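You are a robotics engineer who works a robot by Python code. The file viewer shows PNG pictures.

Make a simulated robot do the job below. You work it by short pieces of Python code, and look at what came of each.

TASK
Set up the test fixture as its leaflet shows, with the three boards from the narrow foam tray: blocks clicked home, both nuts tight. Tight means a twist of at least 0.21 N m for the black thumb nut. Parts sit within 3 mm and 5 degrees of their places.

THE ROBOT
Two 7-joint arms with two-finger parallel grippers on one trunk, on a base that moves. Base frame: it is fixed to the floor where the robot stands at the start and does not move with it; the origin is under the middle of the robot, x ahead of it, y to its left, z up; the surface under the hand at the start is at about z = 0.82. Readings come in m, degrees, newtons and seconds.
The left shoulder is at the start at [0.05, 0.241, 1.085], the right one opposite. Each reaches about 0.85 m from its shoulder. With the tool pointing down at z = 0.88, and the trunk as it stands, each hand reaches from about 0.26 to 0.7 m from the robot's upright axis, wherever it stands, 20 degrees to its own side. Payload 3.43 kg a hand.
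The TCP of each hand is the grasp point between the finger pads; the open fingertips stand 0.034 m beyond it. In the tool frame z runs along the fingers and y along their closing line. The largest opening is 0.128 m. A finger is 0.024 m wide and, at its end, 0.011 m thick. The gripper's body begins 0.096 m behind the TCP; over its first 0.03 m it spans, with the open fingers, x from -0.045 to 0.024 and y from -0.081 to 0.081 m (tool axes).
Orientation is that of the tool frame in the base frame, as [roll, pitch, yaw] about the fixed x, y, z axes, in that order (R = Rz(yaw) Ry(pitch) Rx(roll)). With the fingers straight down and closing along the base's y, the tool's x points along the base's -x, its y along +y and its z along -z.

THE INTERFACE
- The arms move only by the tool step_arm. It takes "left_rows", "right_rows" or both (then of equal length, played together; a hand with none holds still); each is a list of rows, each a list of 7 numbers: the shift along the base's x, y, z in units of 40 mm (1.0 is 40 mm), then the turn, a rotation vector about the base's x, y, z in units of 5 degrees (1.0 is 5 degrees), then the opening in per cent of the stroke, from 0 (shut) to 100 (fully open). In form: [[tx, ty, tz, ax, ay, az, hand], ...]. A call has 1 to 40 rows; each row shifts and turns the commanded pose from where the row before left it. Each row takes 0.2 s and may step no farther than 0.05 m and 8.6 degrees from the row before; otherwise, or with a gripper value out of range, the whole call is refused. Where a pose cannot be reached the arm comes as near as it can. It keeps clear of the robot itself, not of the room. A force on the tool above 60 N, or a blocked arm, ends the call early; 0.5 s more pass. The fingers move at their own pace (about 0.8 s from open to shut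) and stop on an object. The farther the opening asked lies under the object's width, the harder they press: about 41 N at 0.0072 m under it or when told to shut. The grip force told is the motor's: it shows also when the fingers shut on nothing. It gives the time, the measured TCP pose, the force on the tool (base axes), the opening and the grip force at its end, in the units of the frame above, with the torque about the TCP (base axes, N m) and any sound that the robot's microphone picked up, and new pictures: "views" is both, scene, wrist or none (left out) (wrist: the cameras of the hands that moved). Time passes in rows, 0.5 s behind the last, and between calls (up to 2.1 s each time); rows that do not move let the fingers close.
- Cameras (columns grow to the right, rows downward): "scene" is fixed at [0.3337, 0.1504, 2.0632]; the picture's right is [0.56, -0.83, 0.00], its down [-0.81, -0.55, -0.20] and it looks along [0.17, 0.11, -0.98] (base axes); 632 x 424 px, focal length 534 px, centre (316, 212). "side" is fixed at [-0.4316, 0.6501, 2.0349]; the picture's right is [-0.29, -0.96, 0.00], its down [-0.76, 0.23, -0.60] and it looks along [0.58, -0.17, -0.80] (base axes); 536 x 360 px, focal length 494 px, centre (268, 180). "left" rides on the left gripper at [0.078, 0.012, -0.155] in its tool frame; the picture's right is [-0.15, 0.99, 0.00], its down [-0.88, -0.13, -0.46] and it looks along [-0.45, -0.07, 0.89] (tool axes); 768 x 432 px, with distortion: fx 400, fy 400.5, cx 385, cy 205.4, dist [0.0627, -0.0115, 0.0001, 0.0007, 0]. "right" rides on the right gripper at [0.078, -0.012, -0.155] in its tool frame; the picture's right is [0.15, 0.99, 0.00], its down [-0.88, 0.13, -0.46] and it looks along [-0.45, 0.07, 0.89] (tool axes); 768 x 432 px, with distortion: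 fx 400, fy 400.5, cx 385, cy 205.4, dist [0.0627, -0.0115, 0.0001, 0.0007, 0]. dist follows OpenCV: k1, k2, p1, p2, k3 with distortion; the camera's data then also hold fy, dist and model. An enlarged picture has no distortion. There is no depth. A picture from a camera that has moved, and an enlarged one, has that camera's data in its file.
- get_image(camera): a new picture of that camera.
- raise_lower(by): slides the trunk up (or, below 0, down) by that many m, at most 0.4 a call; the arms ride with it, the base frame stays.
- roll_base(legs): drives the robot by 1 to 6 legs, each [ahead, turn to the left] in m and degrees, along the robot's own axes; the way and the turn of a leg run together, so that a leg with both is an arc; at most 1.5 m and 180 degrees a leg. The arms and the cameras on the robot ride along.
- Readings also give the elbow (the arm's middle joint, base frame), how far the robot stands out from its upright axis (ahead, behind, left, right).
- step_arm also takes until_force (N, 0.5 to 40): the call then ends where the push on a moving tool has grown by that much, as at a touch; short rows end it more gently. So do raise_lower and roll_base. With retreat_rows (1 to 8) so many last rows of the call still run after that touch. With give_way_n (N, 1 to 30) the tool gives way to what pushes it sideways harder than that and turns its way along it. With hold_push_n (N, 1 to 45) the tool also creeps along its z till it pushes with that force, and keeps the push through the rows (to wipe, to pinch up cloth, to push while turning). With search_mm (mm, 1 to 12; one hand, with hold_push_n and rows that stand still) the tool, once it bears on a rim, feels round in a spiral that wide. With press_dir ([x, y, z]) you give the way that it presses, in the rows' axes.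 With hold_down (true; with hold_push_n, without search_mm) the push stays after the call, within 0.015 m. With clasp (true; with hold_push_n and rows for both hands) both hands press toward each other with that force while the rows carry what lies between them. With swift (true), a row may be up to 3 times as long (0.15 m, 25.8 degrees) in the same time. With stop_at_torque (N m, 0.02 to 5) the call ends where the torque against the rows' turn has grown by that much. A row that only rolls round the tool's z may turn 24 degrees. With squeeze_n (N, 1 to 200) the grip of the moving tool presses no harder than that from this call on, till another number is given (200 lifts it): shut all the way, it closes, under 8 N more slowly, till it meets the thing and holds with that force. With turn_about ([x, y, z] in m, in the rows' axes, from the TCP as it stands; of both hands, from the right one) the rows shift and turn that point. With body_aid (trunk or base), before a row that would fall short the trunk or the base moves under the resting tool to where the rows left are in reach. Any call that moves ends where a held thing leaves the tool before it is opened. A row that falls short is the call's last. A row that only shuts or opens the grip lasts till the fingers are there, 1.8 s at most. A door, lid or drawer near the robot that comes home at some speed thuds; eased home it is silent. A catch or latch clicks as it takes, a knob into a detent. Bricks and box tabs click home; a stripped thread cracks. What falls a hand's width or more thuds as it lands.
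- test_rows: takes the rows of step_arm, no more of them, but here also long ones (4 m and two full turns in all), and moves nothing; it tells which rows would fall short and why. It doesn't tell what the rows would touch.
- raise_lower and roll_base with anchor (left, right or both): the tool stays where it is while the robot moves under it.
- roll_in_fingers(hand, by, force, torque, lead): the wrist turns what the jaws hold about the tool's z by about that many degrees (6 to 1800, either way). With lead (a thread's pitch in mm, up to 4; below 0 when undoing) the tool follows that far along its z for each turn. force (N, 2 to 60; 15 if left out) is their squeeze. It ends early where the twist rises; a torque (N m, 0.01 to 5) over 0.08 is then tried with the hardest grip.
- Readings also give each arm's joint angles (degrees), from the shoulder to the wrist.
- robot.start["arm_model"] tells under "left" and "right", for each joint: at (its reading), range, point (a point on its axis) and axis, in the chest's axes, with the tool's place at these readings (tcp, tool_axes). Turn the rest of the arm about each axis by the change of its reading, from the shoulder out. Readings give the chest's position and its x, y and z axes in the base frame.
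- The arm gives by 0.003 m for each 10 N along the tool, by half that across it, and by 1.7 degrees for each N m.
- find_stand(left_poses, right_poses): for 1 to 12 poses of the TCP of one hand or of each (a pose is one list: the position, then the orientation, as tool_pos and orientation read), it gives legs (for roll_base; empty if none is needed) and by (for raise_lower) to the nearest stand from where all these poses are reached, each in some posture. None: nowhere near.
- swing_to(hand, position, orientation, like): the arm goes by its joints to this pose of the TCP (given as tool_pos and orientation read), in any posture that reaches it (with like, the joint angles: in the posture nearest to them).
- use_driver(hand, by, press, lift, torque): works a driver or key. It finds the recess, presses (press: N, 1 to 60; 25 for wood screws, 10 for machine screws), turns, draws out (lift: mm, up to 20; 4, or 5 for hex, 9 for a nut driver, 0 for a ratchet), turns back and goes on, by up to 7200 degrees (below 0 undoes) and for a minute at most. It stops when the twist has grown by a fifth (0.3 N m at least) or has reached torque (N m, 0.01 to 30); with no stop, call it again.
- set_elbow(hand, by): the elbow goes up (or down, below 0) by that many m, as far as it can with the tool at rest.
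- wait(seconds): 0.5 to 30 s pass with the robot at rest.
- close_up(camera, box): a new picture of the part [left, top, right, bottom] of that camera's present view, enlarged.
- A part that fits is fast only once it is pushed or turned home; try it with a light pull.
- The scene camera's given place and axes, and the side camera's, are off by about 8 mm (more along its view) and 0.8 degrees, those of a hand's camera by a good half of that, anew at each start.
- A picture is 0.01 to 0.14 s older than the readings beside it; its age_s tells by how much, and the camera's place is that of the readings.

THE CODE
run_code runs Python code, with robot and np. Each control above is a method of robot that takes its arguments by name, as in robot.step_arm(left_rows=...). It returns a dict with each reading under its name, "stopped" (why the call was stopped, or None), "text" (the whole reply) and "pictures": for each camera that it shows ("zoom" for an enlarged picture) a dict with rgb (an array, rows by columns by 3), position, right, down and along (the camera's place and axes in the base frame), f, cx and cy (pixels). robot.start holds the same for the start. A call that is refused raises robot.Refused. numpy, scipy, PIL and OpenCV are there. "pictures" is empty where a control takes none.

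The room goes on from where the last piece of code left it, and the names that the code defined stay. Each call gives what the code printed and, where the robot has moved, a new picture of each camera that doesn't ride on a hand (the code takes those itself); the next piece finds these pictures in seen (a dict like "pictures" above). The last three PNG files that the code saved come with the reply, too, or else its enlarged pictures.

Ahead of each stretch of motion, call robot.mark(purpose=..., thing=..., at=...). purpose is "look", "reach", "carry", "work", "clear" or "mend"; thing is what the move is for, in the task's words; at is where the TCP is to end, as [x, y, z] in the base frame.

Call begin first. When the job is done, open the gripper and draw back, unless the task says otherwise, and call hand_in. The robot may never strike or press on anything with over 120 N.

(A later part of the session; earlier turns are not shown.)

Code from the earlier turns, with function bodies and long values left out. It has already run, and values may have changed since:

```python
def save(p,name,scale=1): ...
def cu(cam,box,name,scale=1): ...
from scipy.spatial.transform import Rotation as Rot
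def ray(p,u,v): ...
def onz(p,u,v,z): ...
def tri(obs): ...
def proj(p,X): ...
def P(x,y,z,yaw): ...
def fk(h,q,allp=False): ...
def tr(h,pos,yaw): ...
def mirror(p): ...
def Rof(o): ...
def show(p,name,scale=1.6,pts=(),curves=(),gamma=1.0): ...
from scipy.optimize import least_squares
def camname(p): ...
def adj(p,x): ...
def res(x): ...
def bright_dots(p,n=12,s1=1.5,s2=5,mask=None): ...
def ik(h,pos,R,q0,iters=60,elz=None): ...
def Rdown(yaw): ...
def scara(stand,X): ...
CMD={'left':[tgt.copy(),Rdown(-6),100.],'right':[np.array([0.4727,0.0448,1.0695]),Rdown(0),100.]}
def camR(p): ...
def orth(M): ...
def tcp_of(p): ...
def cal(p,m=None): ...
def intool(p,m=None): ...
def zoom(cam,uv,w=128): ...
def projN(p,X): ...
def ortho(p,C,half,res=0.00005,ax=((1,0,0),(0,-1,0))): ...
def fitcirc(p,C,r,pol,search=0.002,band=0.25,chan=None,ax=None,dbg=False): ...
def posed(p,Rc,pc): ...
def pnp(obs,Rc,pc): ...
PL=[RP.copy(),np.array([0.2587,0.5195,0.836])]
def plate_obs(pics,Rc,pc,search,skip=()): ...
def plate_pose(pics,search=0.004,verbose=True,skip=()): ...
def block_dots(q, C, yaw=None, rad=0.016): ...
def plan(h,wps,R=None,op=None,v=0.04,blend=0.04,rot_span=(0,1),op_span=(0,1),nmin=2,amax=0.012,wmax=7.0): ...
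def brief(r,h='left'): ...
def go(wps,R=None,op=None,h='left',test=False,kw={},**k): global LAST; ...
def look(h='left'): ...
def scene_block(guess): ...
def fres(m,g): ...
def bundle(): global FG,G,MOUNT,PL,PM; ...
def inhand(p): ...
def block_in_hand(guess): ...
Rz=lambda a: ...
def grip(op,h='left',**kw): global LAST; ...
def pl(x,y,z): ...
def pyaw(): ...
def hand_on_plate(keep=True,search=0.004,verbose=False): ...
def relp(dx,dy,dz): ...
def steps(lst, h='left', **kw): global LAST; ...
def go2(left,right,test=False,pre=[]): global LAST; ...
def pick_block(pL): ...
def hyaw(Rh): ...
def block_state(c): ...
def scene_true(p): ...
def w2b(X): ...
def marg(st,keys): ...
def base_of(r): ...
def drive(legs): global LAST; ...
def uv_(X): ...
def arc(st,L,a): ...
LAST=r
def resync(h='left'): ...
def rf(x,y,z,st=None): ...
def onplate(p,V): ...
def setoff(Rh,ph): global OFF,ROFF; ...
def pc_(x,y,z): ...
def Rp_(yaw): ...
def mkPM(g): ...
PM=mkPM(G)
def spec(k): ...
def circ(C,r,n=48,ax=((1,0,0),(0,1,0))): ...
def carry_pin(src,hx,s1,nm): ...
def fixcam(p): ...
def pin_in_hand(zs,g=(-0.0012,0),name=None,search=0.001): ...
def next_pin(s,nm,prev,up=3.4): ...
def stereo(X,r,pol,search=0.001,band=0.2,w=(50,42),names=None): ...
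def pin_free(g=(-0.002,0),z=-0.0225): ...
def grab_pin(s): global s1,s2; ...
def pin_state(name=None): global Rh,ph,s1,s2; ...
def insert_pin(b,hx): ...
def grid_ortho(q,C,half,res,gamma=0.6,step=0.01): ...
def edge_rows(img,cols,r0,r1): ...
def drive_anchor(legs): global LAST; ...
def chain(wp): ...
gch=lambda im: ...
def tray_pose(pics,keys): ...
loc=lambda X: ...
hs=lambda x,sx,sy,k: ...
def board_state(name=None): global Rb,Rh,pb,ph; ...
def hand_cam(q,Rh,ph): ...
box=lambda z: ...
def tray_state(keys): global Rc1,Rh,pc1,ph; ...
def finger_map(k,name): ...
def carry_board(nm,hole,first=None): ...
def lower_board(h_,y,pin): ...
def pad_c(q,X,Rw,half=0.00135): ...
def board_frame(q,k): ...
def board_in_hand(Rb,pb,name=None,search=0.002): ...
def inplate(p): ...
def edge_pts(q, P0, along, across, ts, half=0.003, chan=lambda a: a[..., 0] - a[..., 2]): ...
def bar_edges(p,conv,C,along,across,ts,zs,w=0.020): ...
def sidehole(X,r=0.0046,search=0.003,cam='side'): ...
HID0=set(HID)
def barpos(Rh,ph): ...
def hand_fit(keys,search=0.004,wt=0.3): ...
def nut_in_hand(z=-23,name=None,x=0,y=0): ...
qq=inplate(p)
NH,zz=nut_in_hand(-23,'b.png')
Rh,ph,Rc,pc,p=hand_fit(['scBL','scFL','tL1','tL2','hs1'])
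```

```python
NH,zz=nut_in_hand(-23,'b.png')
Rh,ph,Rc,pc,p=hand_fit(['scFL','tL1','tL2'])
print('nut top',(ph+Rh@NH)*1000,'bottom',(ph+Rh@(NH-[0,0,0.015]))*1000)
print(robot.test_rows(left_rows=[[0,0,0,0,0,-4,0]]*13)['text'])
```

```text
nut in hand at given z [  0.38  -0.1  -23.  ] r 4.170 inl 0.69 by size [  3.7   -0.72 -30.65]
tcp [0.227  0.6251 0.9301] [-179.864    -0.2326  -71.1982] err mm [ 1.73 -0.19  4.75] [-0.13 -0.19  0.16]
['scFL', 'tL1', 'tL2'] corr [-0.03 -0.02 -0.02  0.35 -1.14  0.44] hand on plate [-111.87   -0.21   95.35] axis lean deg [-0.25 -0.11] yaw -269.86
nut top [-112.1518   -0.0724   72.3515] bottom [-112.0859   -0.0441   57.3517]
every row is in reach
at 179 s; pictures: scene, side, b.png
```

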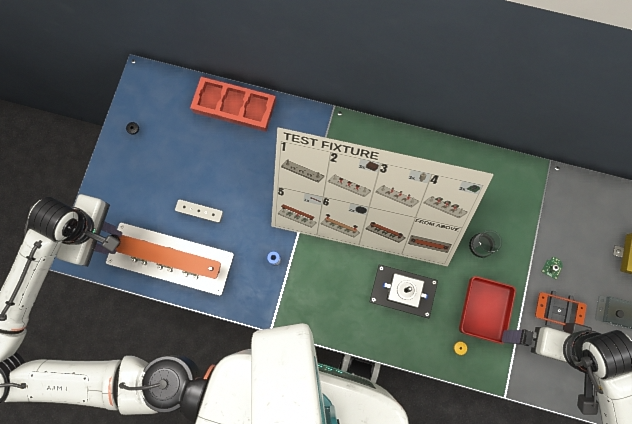

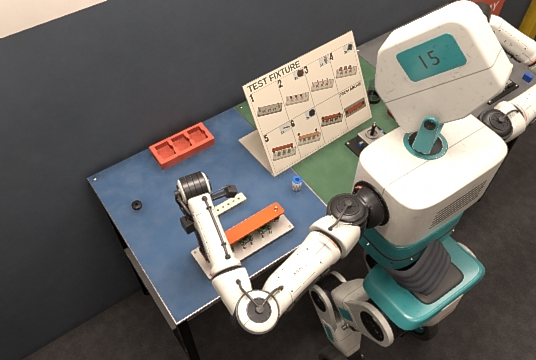

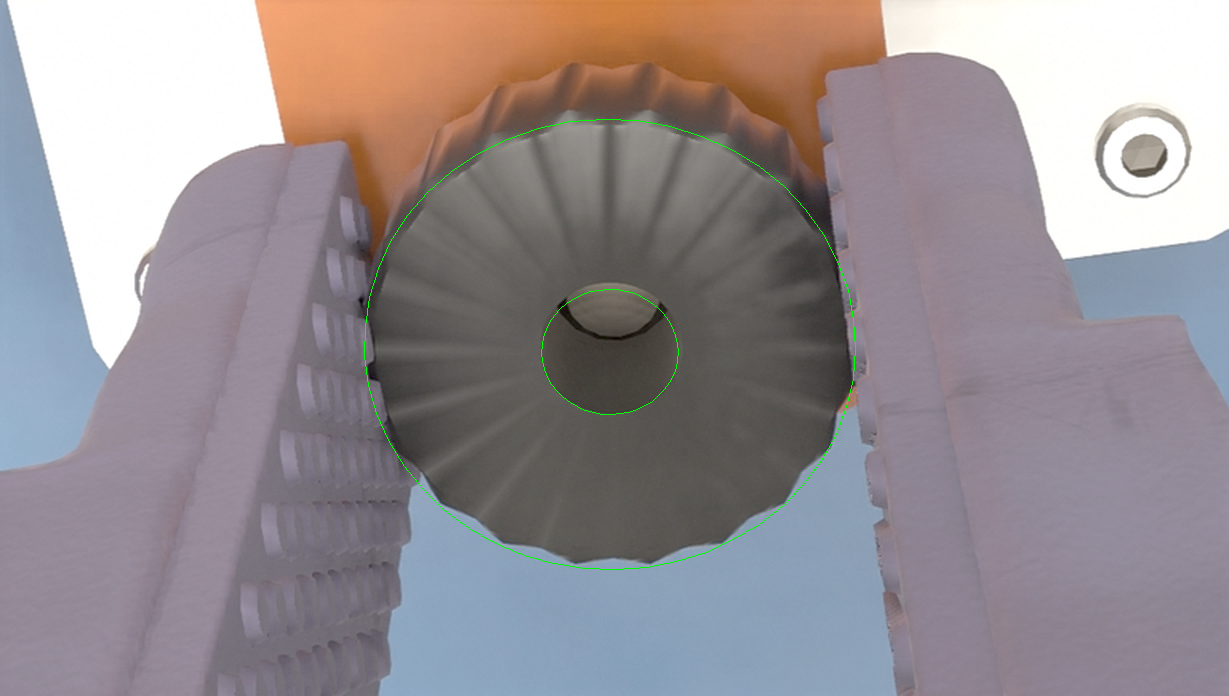

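```python
robot.mark(purpose='work',thing='black thumb nut on the left stud',at=list(map(float,pl(-112,0,90))))
resync()
r=steps([(0,0,0,-10),(0,0,0,-18)]+[(0,0,0,-22)]*8+[(0,0,0,-18),(0,0,0,-10)],hold_push_n=4,stop_at_torque=0.15); print(r['text'][-700:])
```

```text
tcp [0.227  0.6251 0.9301] [-179.864    -0.2326  -71.1982] err mm [ 1.73 -0.19  4.75] [-0.13 -0.19  0.16]
t 182.1 stopped None pos [0.2252, 0.6252, 0.9297] [180.0, -0.3, 56.8] F [-1.9, 2.6, 1.9] T [0.01, 0.03, 0.02] w 0.0287 gf 20.1 q [81.6, 108.6, -67.7, 118.2, 99.0, -101.1, -130.2] chest [0.1299, 0.0642, 1.0835]
{"left joints allow a turn about the tool's z of": [40.0, -300.0], 'stops so far': 1}
.0, -101.1, -130.2]
left_elbow: [-0.064, 0.568, 1.1052]
right_tool_pos: [0.5442, -0.2452, 0.981]
right_orientation: [179.9, -0.1, -161.9]
right_force: [-0.5, -0.2, -0.1]
right_ft_torque: [0.02, -0.01, -0.01]
right_width: 0.1277
right_grasp_force: 0.1
right_joint angles: [105.6, 91.4, -77.9, 121.1, -75.0, 113.6, -147.3]
right_elbow: [0.3583, -0.4425, 1.0912]
left joints allow a turn about the tool's z of: [40.0, -300.0]
trunk travel left (down, up): [-0.255, 0.146]
robot x, y, heading: [0.1312, 0.0632, 17.6]
stands out: [0.353, 0.28, 0.597, 0.612]
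chest position: [0.1299, 0.0642, 1.0835]
chest axes: [[0.9521, 0.3058, 0.0002], [-0.3058, 0.9521, -0.0002], [-0.0002, 0.0001, 1.0]]
stops so far: 1
at 182 s; pictures: scene, side
```

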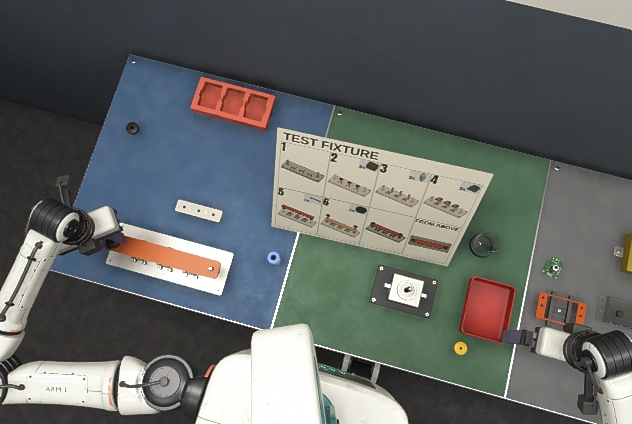

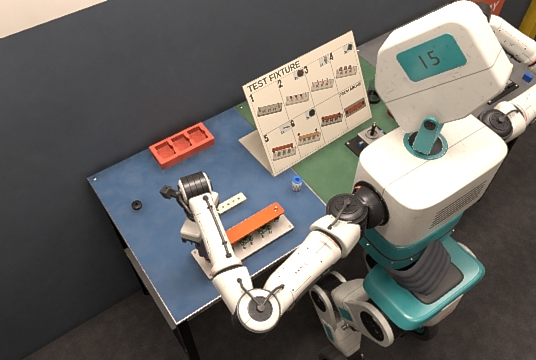

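```python
p=look(); qq=inplate(p); show(p,'a.png',1.6,pts=[projN(qq,PM[k]) for k in PM if k not in HID0])
NH,zz=nut_in_hand(-23,'b.png')
def vis_keys(qq):
    o=[]
    for k in PM:
        if k in HID0 or k.startswith('stud'): continue
        if (PM[k]-qq['position'])@qq['along']<0.05: continue
        q_=dict(qq); q_['dist']=None; u0=projN(q_,PM[k]); uv=projN(qq,PM[k])
        if 10<uv[0]<758 and 8<uv[1]<362-0.1*uv[0] and 0<u0[0]<768: o.append(k)
    return o
Rh,ph,Rc,pc,p=hand_fit(vis_keys(qq))
print('nut top',(ph+Rh@NH)*1000,'bottom',(ph+Rh@(NH-[0,0,0.015]))*1000)
```

```text
tcp [0.2248 0.6246 0.9304] [-179.9569   -0.3021   56.6989] err mm [-1.42 -0.78  0.84] [ 0.09 -0.03 -0.1 ]
nut in hand at given z [  0.19  -0.03 -23.  ] r 4.345 inl 0.78 by size [  0.36  -0.06 -23.39]
tcp [0.2248 0.6246 0.9304] [-179.9569   -0.3021   56.6989] err mm [-1.42 -0.78  0.84] [ 0.09 -0.03 -0.1 ]
['scBL', 'scBR', 'hs1', 'hs2'] corr [ 0.03 -0.03  0.03  0.39  1.25 -0.92] hand on plate [-112.01    0.11   94.3 ] axis lean deg [ 0.19 -0.24] yaw -141.91
nut top [-111.9959    0.0349   71.2948] bottom [-112.0463    0.0987   56.295 ]
at 182 s; pictures: a.png, b.png
```

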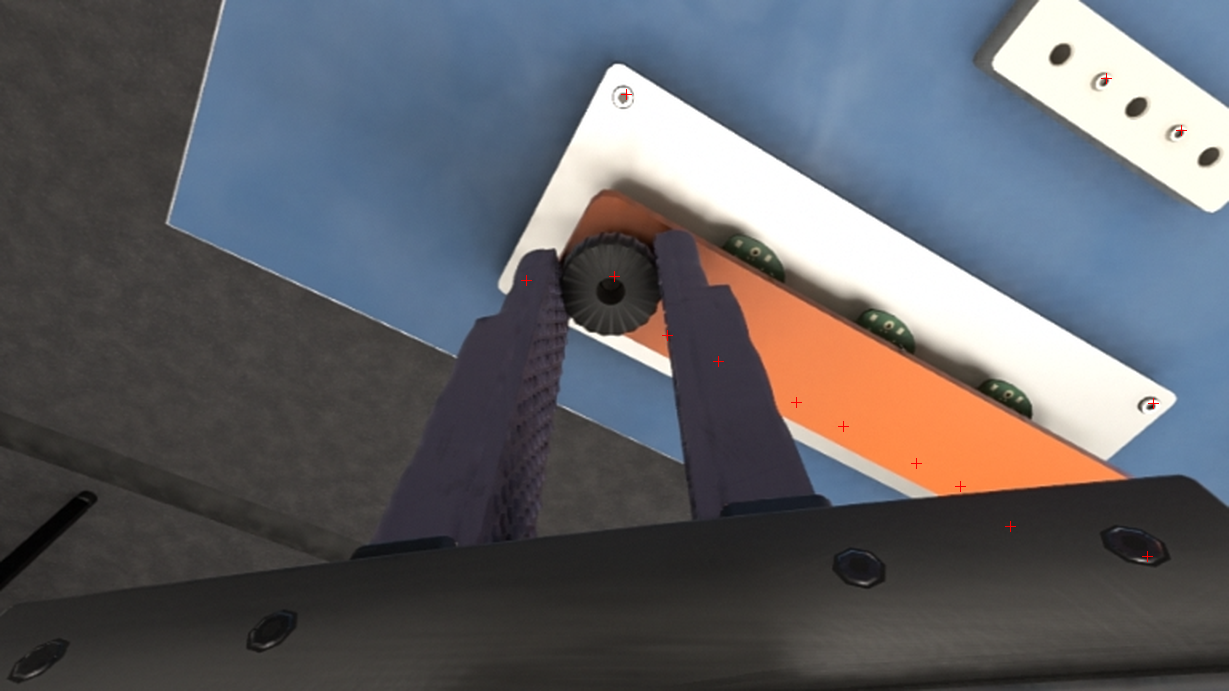

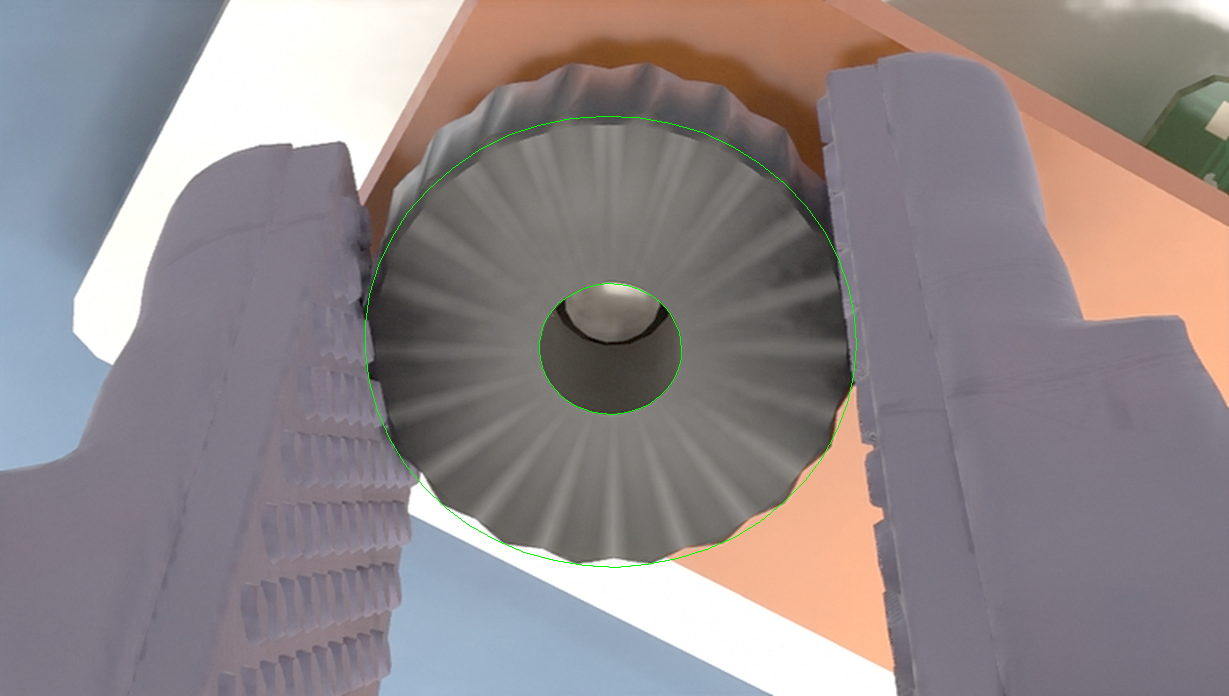

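```python
r=robot.roll_in_fingers(hand='left',by=1700,force=15,torque=0.32,lead=1.25); LAST=r; brief(r); print(r['text'][-900:])
```

```text
t 246.8 stopped the twist at the wrist rose to the torque asked for pos [0.2256, 0.6243, 0.9253] [-179.9, 0.4, -162.3] F [0.2, -1.4, 0.0] T [0.0, 0.0, 0.0] w 0.045 gf 0.0 q [39.5, 121.8, -43.8, 118.4, 111.5, -78.8, 4.9] chest [0.1301, 0.0641, 1.0835]
{'left_mean force': [-0.19, 0.3, -0.13], 'right_mean force': [-0.02, -0.26, -0.29], 'stops so far': 1, 'fingers rolled': 1231.0, 'strokes': 10}
rce: [-0.19, 0.3, -0.13]
left_ft_torque: [0.0, 0.0, 0.0]
left_width: 0.045
left_grasp_force: 0.0
left_joint angles: [39.5, 121.8, -43.8, 118.4, 111.5, -78.8, 4.9]
left_elbow: [-0.06, 0.5424, 1.2093]
right_tool_pos: [0.5444, -0.2453, 0.9809]
right_orientation: [179.9, -0.1, -161.9]
right_force: [-0.3, -0.4, -0.4]
right_mean force: [-0.02, -0.26, -0.29]
right_ft_torque: [0.02, 0.02, 0.0]
right_width: 0.1277
right_grasp_force: 0.0
right_joint angles: [105.6, 91.4, -77.9, 121.1, -75.0, 113.6, -147.3]
right_elbow: [0.3583, -0.4425, 1.0912]
trunk travel left (down, up): [-0.255, 0.146]
robot x, y, heading: [0.1313, 0.0631, 17.6]
stands out: [0.347, 0.28, 0.576, 0.612]
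chest position: [0.1301, 0.0641, 1.0835]
chest axes: [[0.9521, 0.3058, 0.0], [-0.3058, 0.9521, 0.0], [0.0, 0.0, 1.0]]
stops so far: 1
fingers rolled: 1231.0
strokes: 10
stopped: the twist at the wrist rose to the torque asked for
at 247 s; pictures: scene, side
```

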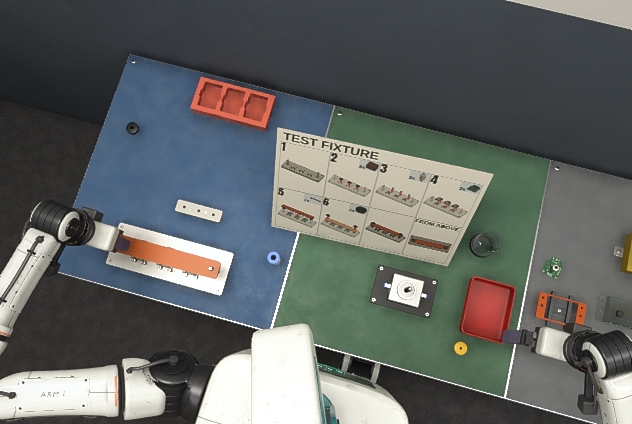

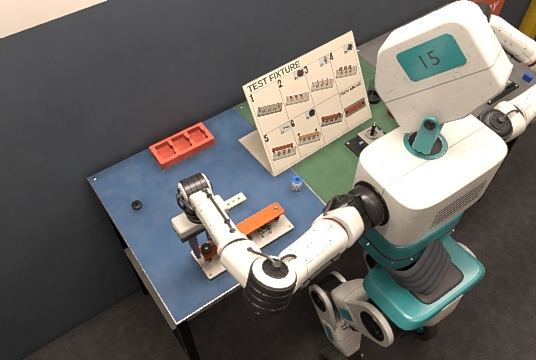

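```python
p=resync(); CMD['left'][2]=35.2; qq=inplate(p); show(p,'a.png',1.6,pts=[projN(qq,PM[k]) for k in vis_keys(qq)])
NH,zz=nut_in_hand(-23,'b.png')
Rh,ph,Rc,pc,p=hand_fit(vis_keys(qq))
q=posed(zz,Rc,pc); f=fitcirc(q,np.array([-112,0,67])/1000,0.00435,+1); print(f['X']*1000,f['r'],f['inl'])
stereo(np.array([-190.6,279.8,-1])/1000,0.0043,+1,search=0.003)
cu('side',[180,230,250,277],'c.png',2.4)
for y1,y2 in ((0,90),(0,60)):
    chain([((-112,0,125),0),((-190.6,279.8,60),y1),((-190.6,279.8,22),y1),((-190.6,279.8,100),y1),((112,0,125),y2),((112,0,90),y2)])
```

```text
tcp [0.2265 0.6246 0.9244] [-179.9702    0.3107 -162.3027] err mm [ 0.29 -0.8  -5.13] [ -0.56  -0.4  140.9 ]
nut in hand at given z [  0.68  -0.01 -23.  ] r 4.111 inl 0.31 by size [  5.13  -0.84 -33.22]
tcp [0.2265 0.6246 0.9244] [-179.9702    0.3107 -162.3027] err mm [ 0.47  0.15 -0.43] [ 0.02  0.05 -0.  ]
['scBL', 'scFL', 'tL1', 'tL2', 'tM1', 'tM2', 'tR1', 'tR2'] corr [ 0.05  0.03  0.05  0.1  -0.99  0.68] hand on plate [-111.98   -0.47   90.  ] axis lean deg [-0.01 -0.36] yaw -0.89
[-112.026     0.0021   67.    ] 0.004345035123108205 0.5555555555555556
scene [-190.5   279.38   -1.  ] r 4.33 inl 0.90
side [-190.82  278.82   -1.  ] r 4.31 inl 0.96
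stereo [-190.7709  279.4961   -1.7673]
every row is in reach
every row is in reach
at 247 s; pictures: scene, side, a.png, b.png, c.png
```

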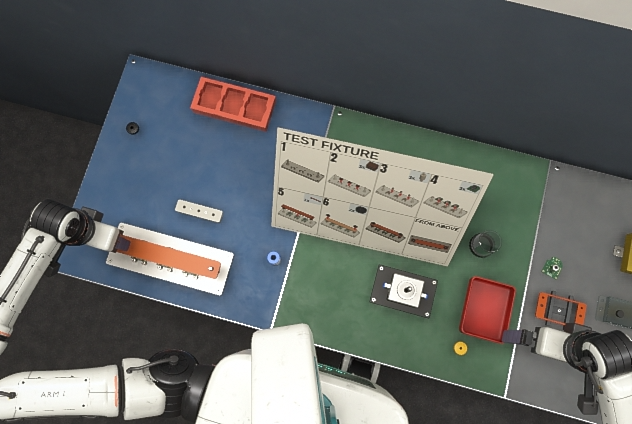

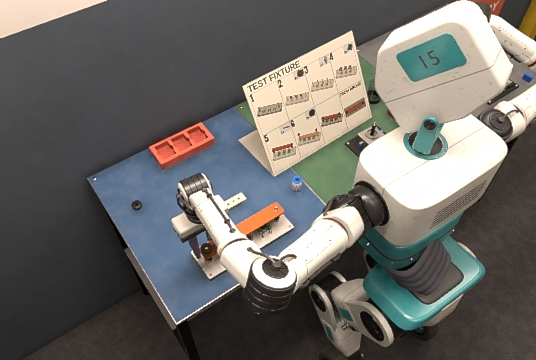

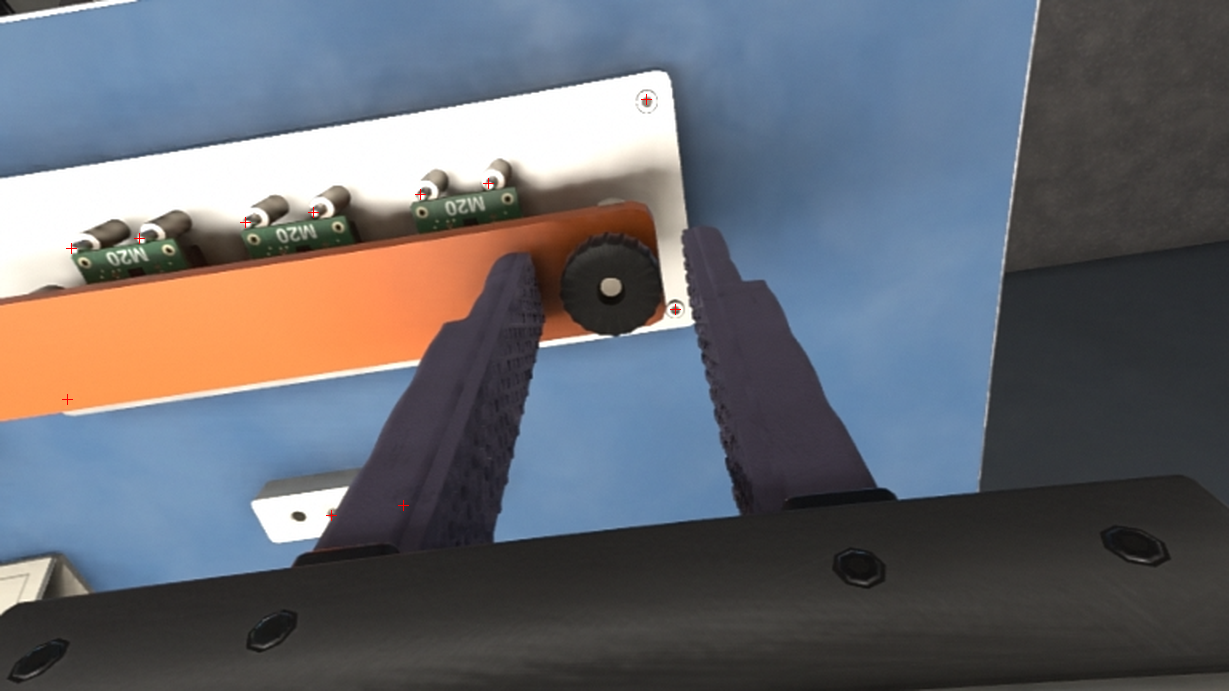

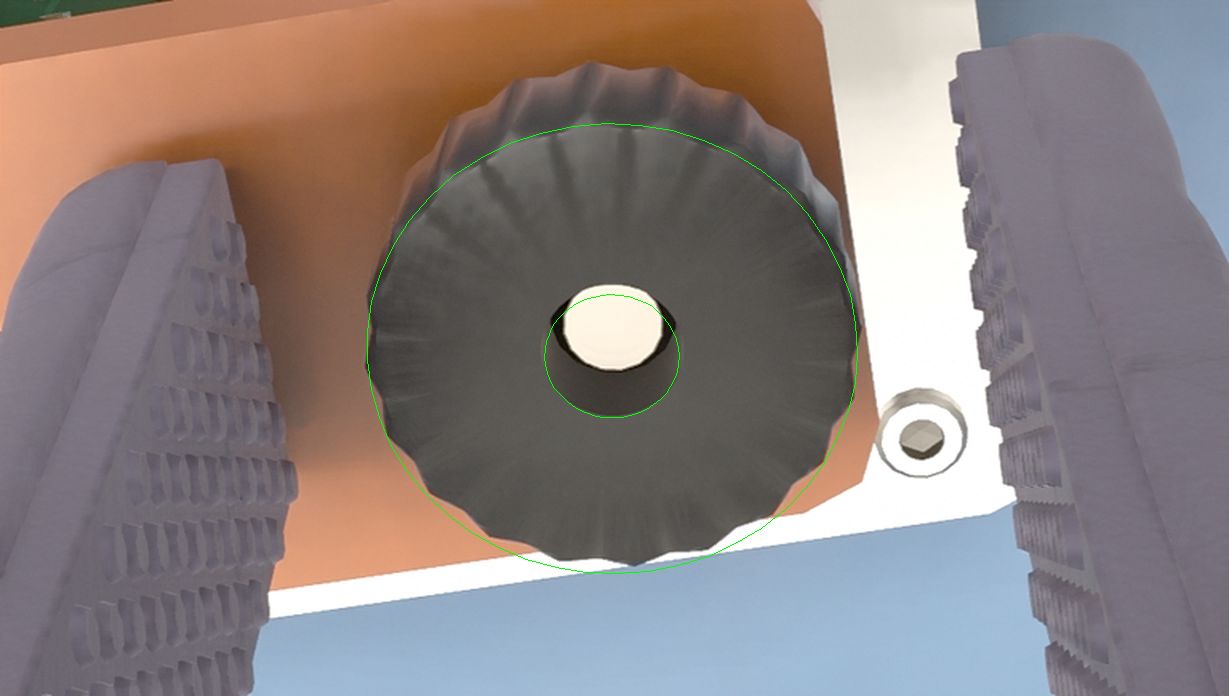

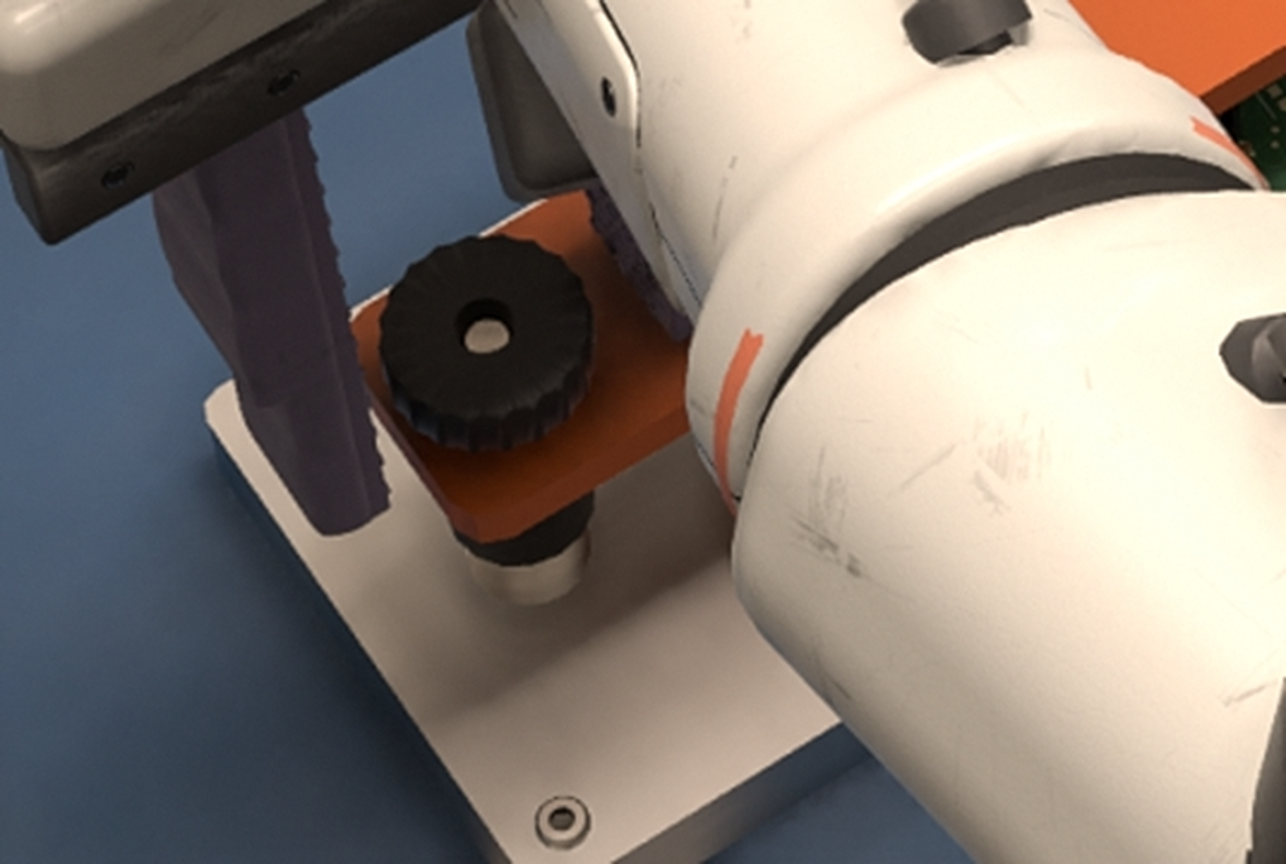

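```python
chain([((-112,0,125),0),((-190.6,279.8,60),0),((-190.6,279.8,22),0),((-190.6,279.8,70),0),((112,0,125),90),((112,0,90),90),((112,0,90),30),((112,0,90),-30),((112,0,90),-90),((112,0,90),-150),((112,0,90),-200)])
robot.mark(purpose='reach',thing='second black thumb nut',at=list(map(float,pl(-190.6,279.6,22))))
p0=CMD['left'][0].copy()
go([p0+[0,0,0.04],pc_(-190.6,279.6,90),pc_(-190.6,279.6,48)],R=Rp_(0),op=36,blend=[0.022,0.035],rot_span=(0.2,0.8),v=0.04,amax=0.010)
```

```text
every row is in reach
13 left hand would fall short: row 13 (row 13: joint 1, 5 at its end (1 is at the shoulder); short by 0.005 m and 0.0 degrees; another posture of the arm reaches the last pose; with body_aid the robot looks for a place from which the rows are in reach)
at 247 s; pictures: scene, side
```

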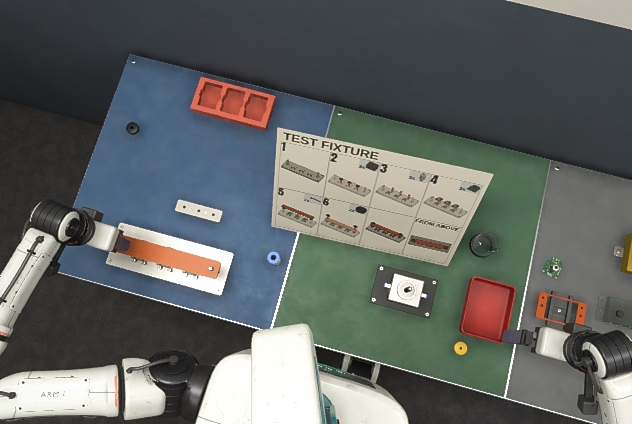

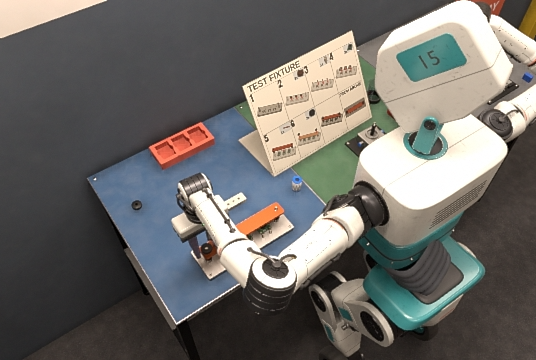

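```python
p=look(); qq=inplate(p); t_,R_=tcp_of(p); tp=PL[0].T@(t_-PL[1])*1000; print('tcp plate',tp, PL[0].T@(np.array(LAST['left_tool_pos'])-PL[1])*1000)
Rh=camR(qq)@camR(inhand(p)).T; print('lean',np.degrees(Rh[:2,2]))
NH,zz=nut_in_hand(-1-tp[2],'a.png')
print('to nut (plate axes)',Rh@NH*1000)
```

```text
tcp [0.2265 0.6246 0.9244] [-179.9702    0.3107 -162.3027] err mm [ 0.47  0.15 -0.43] [ 0.02  0.05 -0.  ]
tcp plate [-111.9519    0.3678   89.2625] [-111.9657   -0.63     90.132 ]
lean [-0.0349 -0.3102]
nut in hand at given z [52017.2    232.67   -90.26] r 52046.133 inl 0.06 by size [-70.02  13.96 149.46]
to nut (plate axes) [  623.9125 52013.7047   191.6863]
at 247 s; pictures: a.png
```

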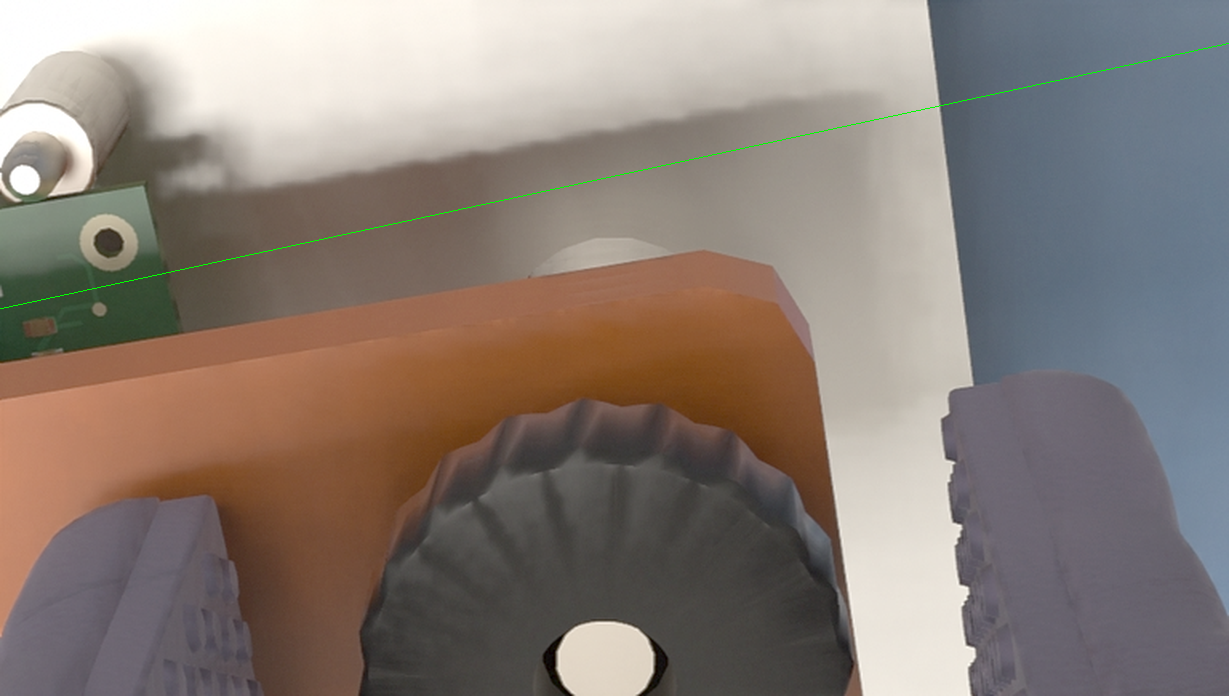

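```python
am=robot.start['arm_model']['left']; 
try: print([j['range'] for j in am['joints']])
except Exception as e: print(am)
p0=CMD['left'][0].copy()
for y in (0,30,60,90,-30):
    for v in (0.04,0.03):
        print(y,v,end=' ')
        go([p0+[0,0,0.04],pc_(-190.6,279.6,90),pc_(-190.6,279.6,22)],R=Rp_(y),op=36,blend=[0.022,0.035],rot_span=(0.15,0.8),v=v,amax=0.010,test=True)
```

```text
{'at': [-3.68, 124.93, 21.7, 73.22, 121.32, -113.4, -2.06], 'range': [[-66.0, 170.0], [-23.0, 147.0], [-147.0, 147.0], [2.0, 144.0], [-164.0, 164.0], [-115.0, 115.0], [-172.0, 172.0]], 'point': [[0.05, 0.1768, 0.0], [0.05, 0.2412, 0.0], [0.0534, 0.3174, 0.0531], [0.0803, 0.4911, 0.182], [0.1636, 0.5112, 0.2297], [0.3506, 0.5182, 0.3108], [0.3507, 0.5182, 0.2558]], 'axis': [[0.0, -1.0, 0.0], [0.9979, 0.0, -0.0642], [-0.0367, -0.8198, -0.5715], [0.3202, 0.532, -0.7838], [-0.9169, -0.034, -0.3976], [0.037, -0.9993, 0.0001], [-0.0005, 0.0001, 1.0]], 'slides': [False, False, False, False, False, False, False], 'tcp': [0.3507, 0.5182, 0.0748], 'tool_axes': [[-1.0, -0.0011, -0.0005], [-0.0011, 1.0, -0.0001], [0.0005, -0.0001, -1.0]]}
0 0.04 14 left hand would fall short: row 12 (row 12: joint 1, 5 at its end (1 is at the shoulder); short by 0.012 m and 0.0 degrees; another posture of the arm reaches the last pose; with body_aid the robot looks for a place from which the rows are in reach)
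0 0.03 16 left hand would fall short: row 14 (row 14: joint 1, 5 at its end (1 is at the shoulder); short by 0.013 m and 0.0 degrees; another posture of the arm reaches the last pose; with body_aid the robot looks for a place from which the rows are in reach)
30 0.04 14 left hand would fall short: row 12 (row 12: joint 1, 5 at its end (1 is at the shoulder); short by 0.012 m and 0.0 degrees; another posture of the arm reaches the last pose; with body_aid the robot looks for a place from which the rows are in reach)
30 0.03 16 left hand would fall short: row 14 (row 14: joint 1, 5 at its end (1 is at the shoulder); short by 0.013 m and 0.0 degrees; another posture of the arm reaches the last pose; with body_aid the robot looks for a place from which the rows are in reach)
60 0.04 18 left hand would fall short: row 15, 17 (row 15: joint 1, 5 at its end (1 is at the shoulder); short by 0.008 m and 0.0 degrees; another posture of the arm reaches the last pose; with body_aid the robot looks for a place from which the rows are in reach)
60 0.03 17 left hand would fall short: row 15 (row 15: joint 1, 5 at its end (1 is at the shoulder); short by 0.012 m and 0.0 degrees; another posture of the arm reaches the last pose; with body_aid the robot looks for a place from which the rows are in reach)
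90 0.04 24 left hand would fall short: row 21 (row 21: joint 1, 5 at its end (1 is at the shoulder); short by 0.017 m and 0.0 degrees; another posture of the arm reaches the last pose; with body_aid the robot looks for a place from which the rows are in reach)
90 0.03 23 left hand would fall short: row 20, 23 (row 20: joint 1, 5 at its end (1 is at the shoulder); short by 0.01 m and 0.0 degrees; another posture of the arm reaches the last pose; with body_aid the robot looks for a place from which the rows are in reach)
-30 0.04 14 left hand would fall short: row 12 (row 12: joint 1, 5 at its end (1 is at the shoulder); short by 0.012 m and 0.0 degrees; another posture of the arm reaches the last pose; with body_aid the robot looks for a place from which the rows are in reach)
-30 0.03 16 left hand would fall short: row 14 (row 14: joint 1, 5 at its end (1 is at the shoulder); short by 0.013 m and 0.0 degrees; another posture of the arm reaches the last pose; with body_aid the robot looks for a place from which the rows are in reach)
at 247 s; pictures: scene, side
```

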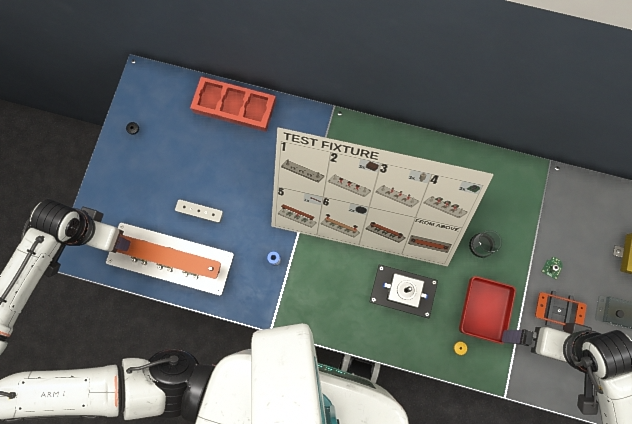

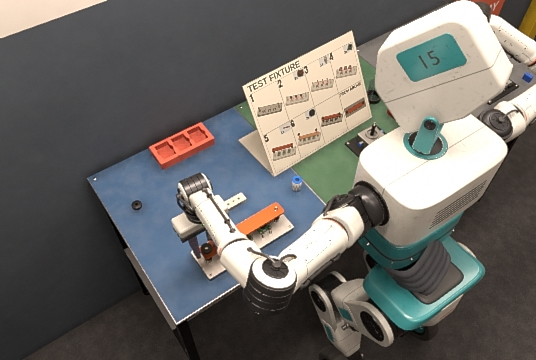

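```python
def fk_(q,chest=None):
    cp=np.array(LAST['chest position']); ca=np.array(LAST['chest axes']).T
    R=np.eye(3); t=np.zeros(3); P_=[]
    for i in range(7):
        a=np.array(am['axis'][i]); a=a/np.linalg.norm(a); pt=np.array(am['point'][i]); Ri=Rot.from_rotvec(a*np.radians(q[i]-am['at'][i])).as_matrix()
        P_.append(cp+ca@(R@pt+t)); t=t+R@(pt-Ri@pt); R=R@Ri
    return cp+ca@(R@np.array(am['tcp'])+t), ca@R@np.array(am['tool_axes']).T, np.array(P_)
def ik_(pos,R,q0):
    def res(q):
        t,Rq,_=fk_(q); return np.r_[(t-pos)*1000,Rot.from_matrix(orth(Rq)@R.T).as_rotvec(degrees=True)*5,(q-q0)*0.02]
    lo,hi=np.array(am['range']).T; s=least_squares(res,q0,bounds=(lo,hi)); return s.x,np.abs(s.fun[:6]).max()
qn0=np.array(LAST['left_joint angles']); print(fk_(qn0)[0],LAST['left_tool_pos'])
qa,e=ik_(pl(-112,0,125),Rp_(0),qn0); print(qa,e)
qb,e=ik_(pl(-190.6,279.6,55),Rp_(0),np.array([86,52,-68,38,72,-101,-15.])); print(qb,e)
for s in np.linspace(0,1,11):
    t,Rq,P_=fk_(qa+(qb-qa)*s); tip=t+Rq[:,2]*0.034
    print(round(s,1),'tip',np.round(PL[0].T@(tip-PL[1])*1000),'tilt %.1f'%np.degrees(np.arccos(min(1,-Rq[2,2]))),'elbow',np.round(P_[3],3))
```

```text
[0.2255 0.6255 0.9242] [0.2256, 0.6243, 0.9253]
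[ 39.0391 122.8177 -37.5573 116.1479 115.1146 -84.5868   5.0772] 0.0009801375254747668
[ 88.9676  47.667  -68.3596  27.2809  70.9521 -98.766  -21.1694] 0.005952202550507657
0.0 tip [-112.   -0.   91.] tilt 0.0 elbow [-0.061  0.537  1.216]
0.1 tip [-144.   36.   86.] tilt 4.8 elbow [-0.053  0.559  1.181]
0.2 tip [-172.   68.   75.] tilt 8.3 elbow [-0.037  0.578  1.148]
0.3 tip [-195.   99.   60.] tilt 10.6 elbow [-0.014  0.594  1.119]
0.4 tip [-211.  130.   43.] tilt 11.7 elbow [0.016 0.607 1.094]
0.5 tip [-219.  159.   26.] tilt 11.8 elbow [0.05  0.615 1.076]
0.6 tip [-221.  188.   12.] tilt 11.0 elbow [0.089 0.619 1.064]
0.7 tip [-218.  216.    3.] tilt 9.3 elbow [0.13  0.618 1.06 ]
0.8 tip [-211.  241.    0.] tilt 6.9 elbow [0.171 0.612 1.062]
0.9 tip [-201.  262.    6.] tilt 3.7 elbow [0.212 0.6   1.072]
1.0 tip [-191.  280.   21.] tilt 0.0 elbow [0.25  0.583 1.087]
at 247 s; pictures: none, as the robot has not moved
```

```python
r=robot.set_elbow(hand='left',by=-0.11); LAST=r; brief(r); print(r['left_elbow'])
resync()
p0=CMD['left'][0].copy()
go([p0+[0,0,0.04],pc_(-190.6,279.6,90),pc_(-190.6,279.6,22)],R=Rp_(0),op=36,blend=[0.022,0.035],rot_span=(0.2,0.8),v=0.04,amax=0.010,test=True)
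r=go([p0+[0,0,0.04],pc_(-190.6,279.6,90),pc_(-190.6,279.6,48)],R=Rp_(0),op=36,blend=[0.022,0.035],rot_span=(0.2,0.8),v=0.04,amax=0.010)
```

```text
t 248.3 stopped None pos [0.2258, 0.6244, 0.9253] [-180.0, 0.4, -162.2] F [0.6, 0.4, -1.0] T [0.01, -0.01, -0.02] w 0.045 gf 0.0 q [80.1, 109.3, -67.6, 118.4, 99.1, -99.4, 10.5] chest [0.1303, 0.0639, 1.0851]
{'stops so far': 1}
[-0.0679, 0.5656, 1.1076]
tcp [0.2267 0.6248 0.9244] [-179.9657    0.3057 -162.2645] err mm [ 0.66  0.39 -0.44] [0.01 0.06 0.04]
14 every row is in reach
t 251.4 stopped None pos [0.466, 0.7894, 0.8835] [179.8, 0.3, -161.7] F [-0.2, 0.3, 0.4] T [0.0, -0.01, -0.02] w 0.045 gf 0.1 q [87.9, 47.2, -66.7, 26.3, 69.8, -97.9, -22.2] chest [0.1302, 0.0637, 1.0847]
{"left joints allow a turn about the tool's z of": [150.0, -190.0], 'stops so far': 1}
at 251 s; pictures: scene, side
```

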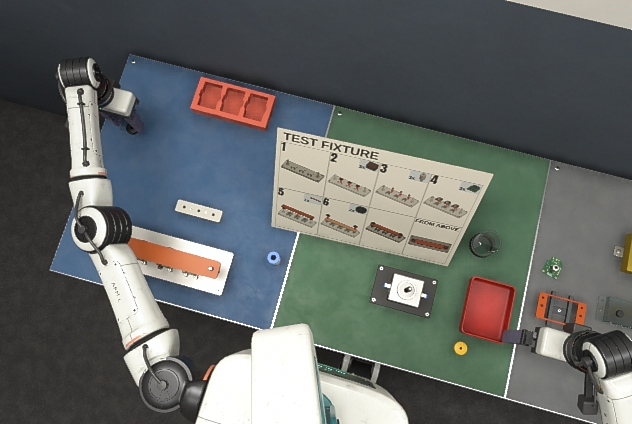

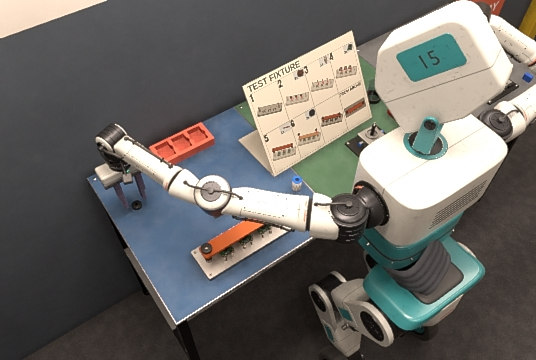

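```python
p=look(); qq=inplate(p); t_,R_=tcp_of(p); tp=PL[0].T@(t_-PL[1])*1000; print('tcp plate',tp, PL[0].T@(np.array(LAST['left_tool_pos'])-PL[1])*1000)
Rh=camR(qq)@camR(inhand(p)).T; print('lean',np.degrees(Rh[:2,2]))
NH,zz=nut_in_hand(-1-48.3,'a.png')
print('to nut (plate axes)',Rh@NH*1000)
```

```text
tcp [0.4673 0.7902 0.8839] [ 179.9004    0.2276 -161.6243] err mm [1.28 1.82 0.52] [ 0.17 -0.18 -0.26]
tcp plate [-191.9119  281.3954   48.7212] [-191.5646  279.9305   48.332 ]
lean [ 0.0986 -0.228 ]
nut in hand at given z [ -1.56  -0.88 -49.3 ] r 4.341 inl 1.00 by size [ -1.33  -0.92 -49.93]
to nut (plate axes) [  0.7848  -1.3694 -49.3073]
at 251 s; pictures: a.png
```

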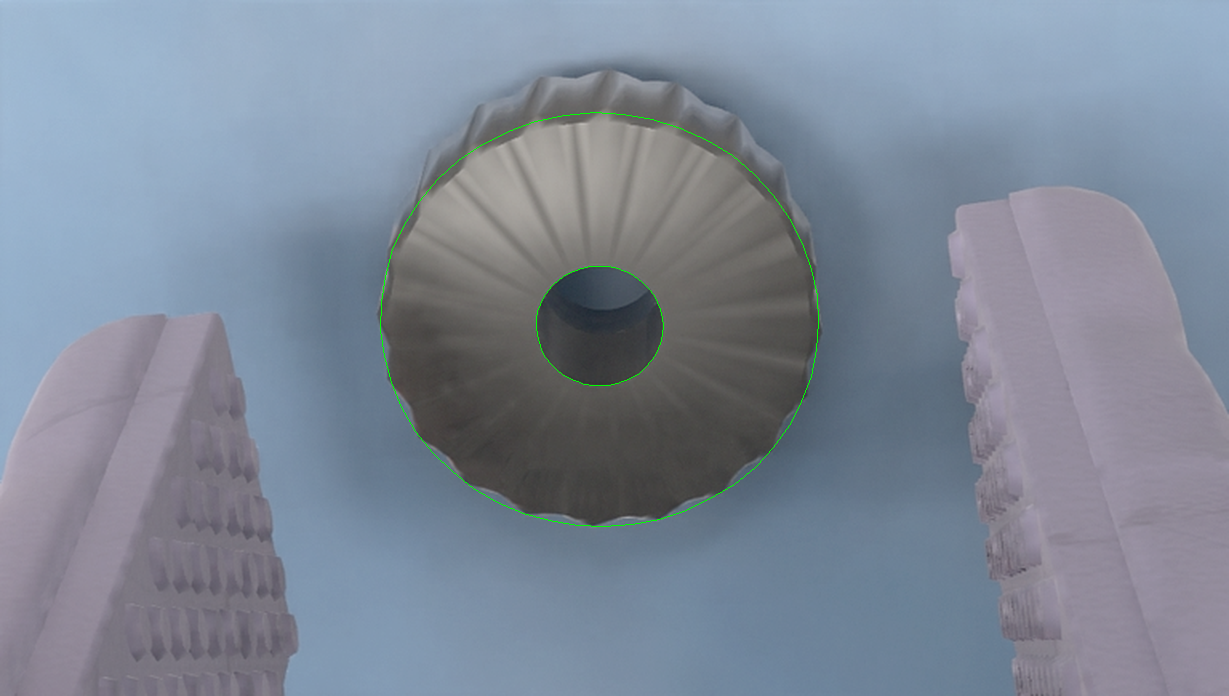

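```python
steps([(0.2,-0.4,-4,0),(0.3,-0.5,-9,0),(0.15,-0.2,-9,0),(0,0,-4.6,0)])
```

```text
t 252.6 stopped None pos [0.4653, 0.7873, 0.856] [179.8, 0.3, -161.7] F [1.0, 1.1, -0.7] T [0.0, -0.02, 0.01] w 0.045 gf 0.0 q [83.6, 48.9, -65.5, 30.0, 70.8, -95.7, -20.3] chest [0.1302, 0.0637, 1.0847]
{"left joints allow a turn about the tool's z of": [150.0, -190.0], 'stops so far': 1}
at 253 s; pictures: scene, side
```

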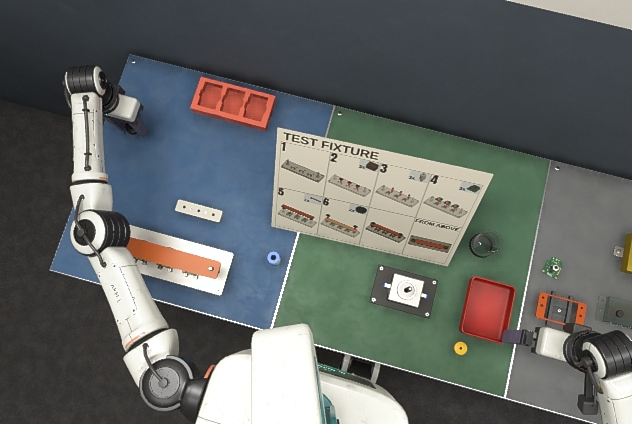

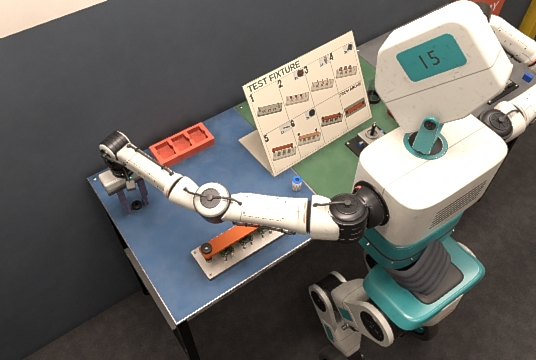

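```python
p=look(); qq=inplate(p); t_,R_=tcp_of(p); tp=PL[0].T@(t_-PL[1])*1000; print('tcp plate',tp, PL[0].T@(np.array(LAST['left_tool_pos'])-PL[1])*1000)
Rh=camR(qq)@camR(inhand(p)).T; print('lean',np.degrees(Rh[:2,2]))
NH,zz=nut_in_hand(-23,'a.png')
print('to nut (plate axes)',Rh@NH*1000)
p0=CMD['left'][0].copy()
for y in (90,75,60):
    go([p0+[0,0,0.06],pc_(112,0,135),pc_(112,0,90)],R=Rp_(y),blend=[0.04,0.02],rot_span=(0.05,0.95),v=0.04,amax=0.010,test=True)
```

```text
tcp [0.4657 0.7884 0.8573] [ 179.8818    0.3351 -161.6452] err mm [0.58 1.   0.56] [ 0.22 -0.28 -0.29]
tcp plate [-190.7072  279.3682   22.1648] [-189.7985  278.596    20.832 ]
lean [ 0.1166 -0.3357]
nut in hand at given z [  0.76   0.51 -23.  ] r 4.344 inl 0.90 by size [  0.95   0.48 -23.42]
to nut (plate axes) [ -0.556    0.9005 -22.994 ]
19 every row is in reach
17 every row is in reach
17 every row is in reach
at 253 s; pictures: scene, side, a.png
```

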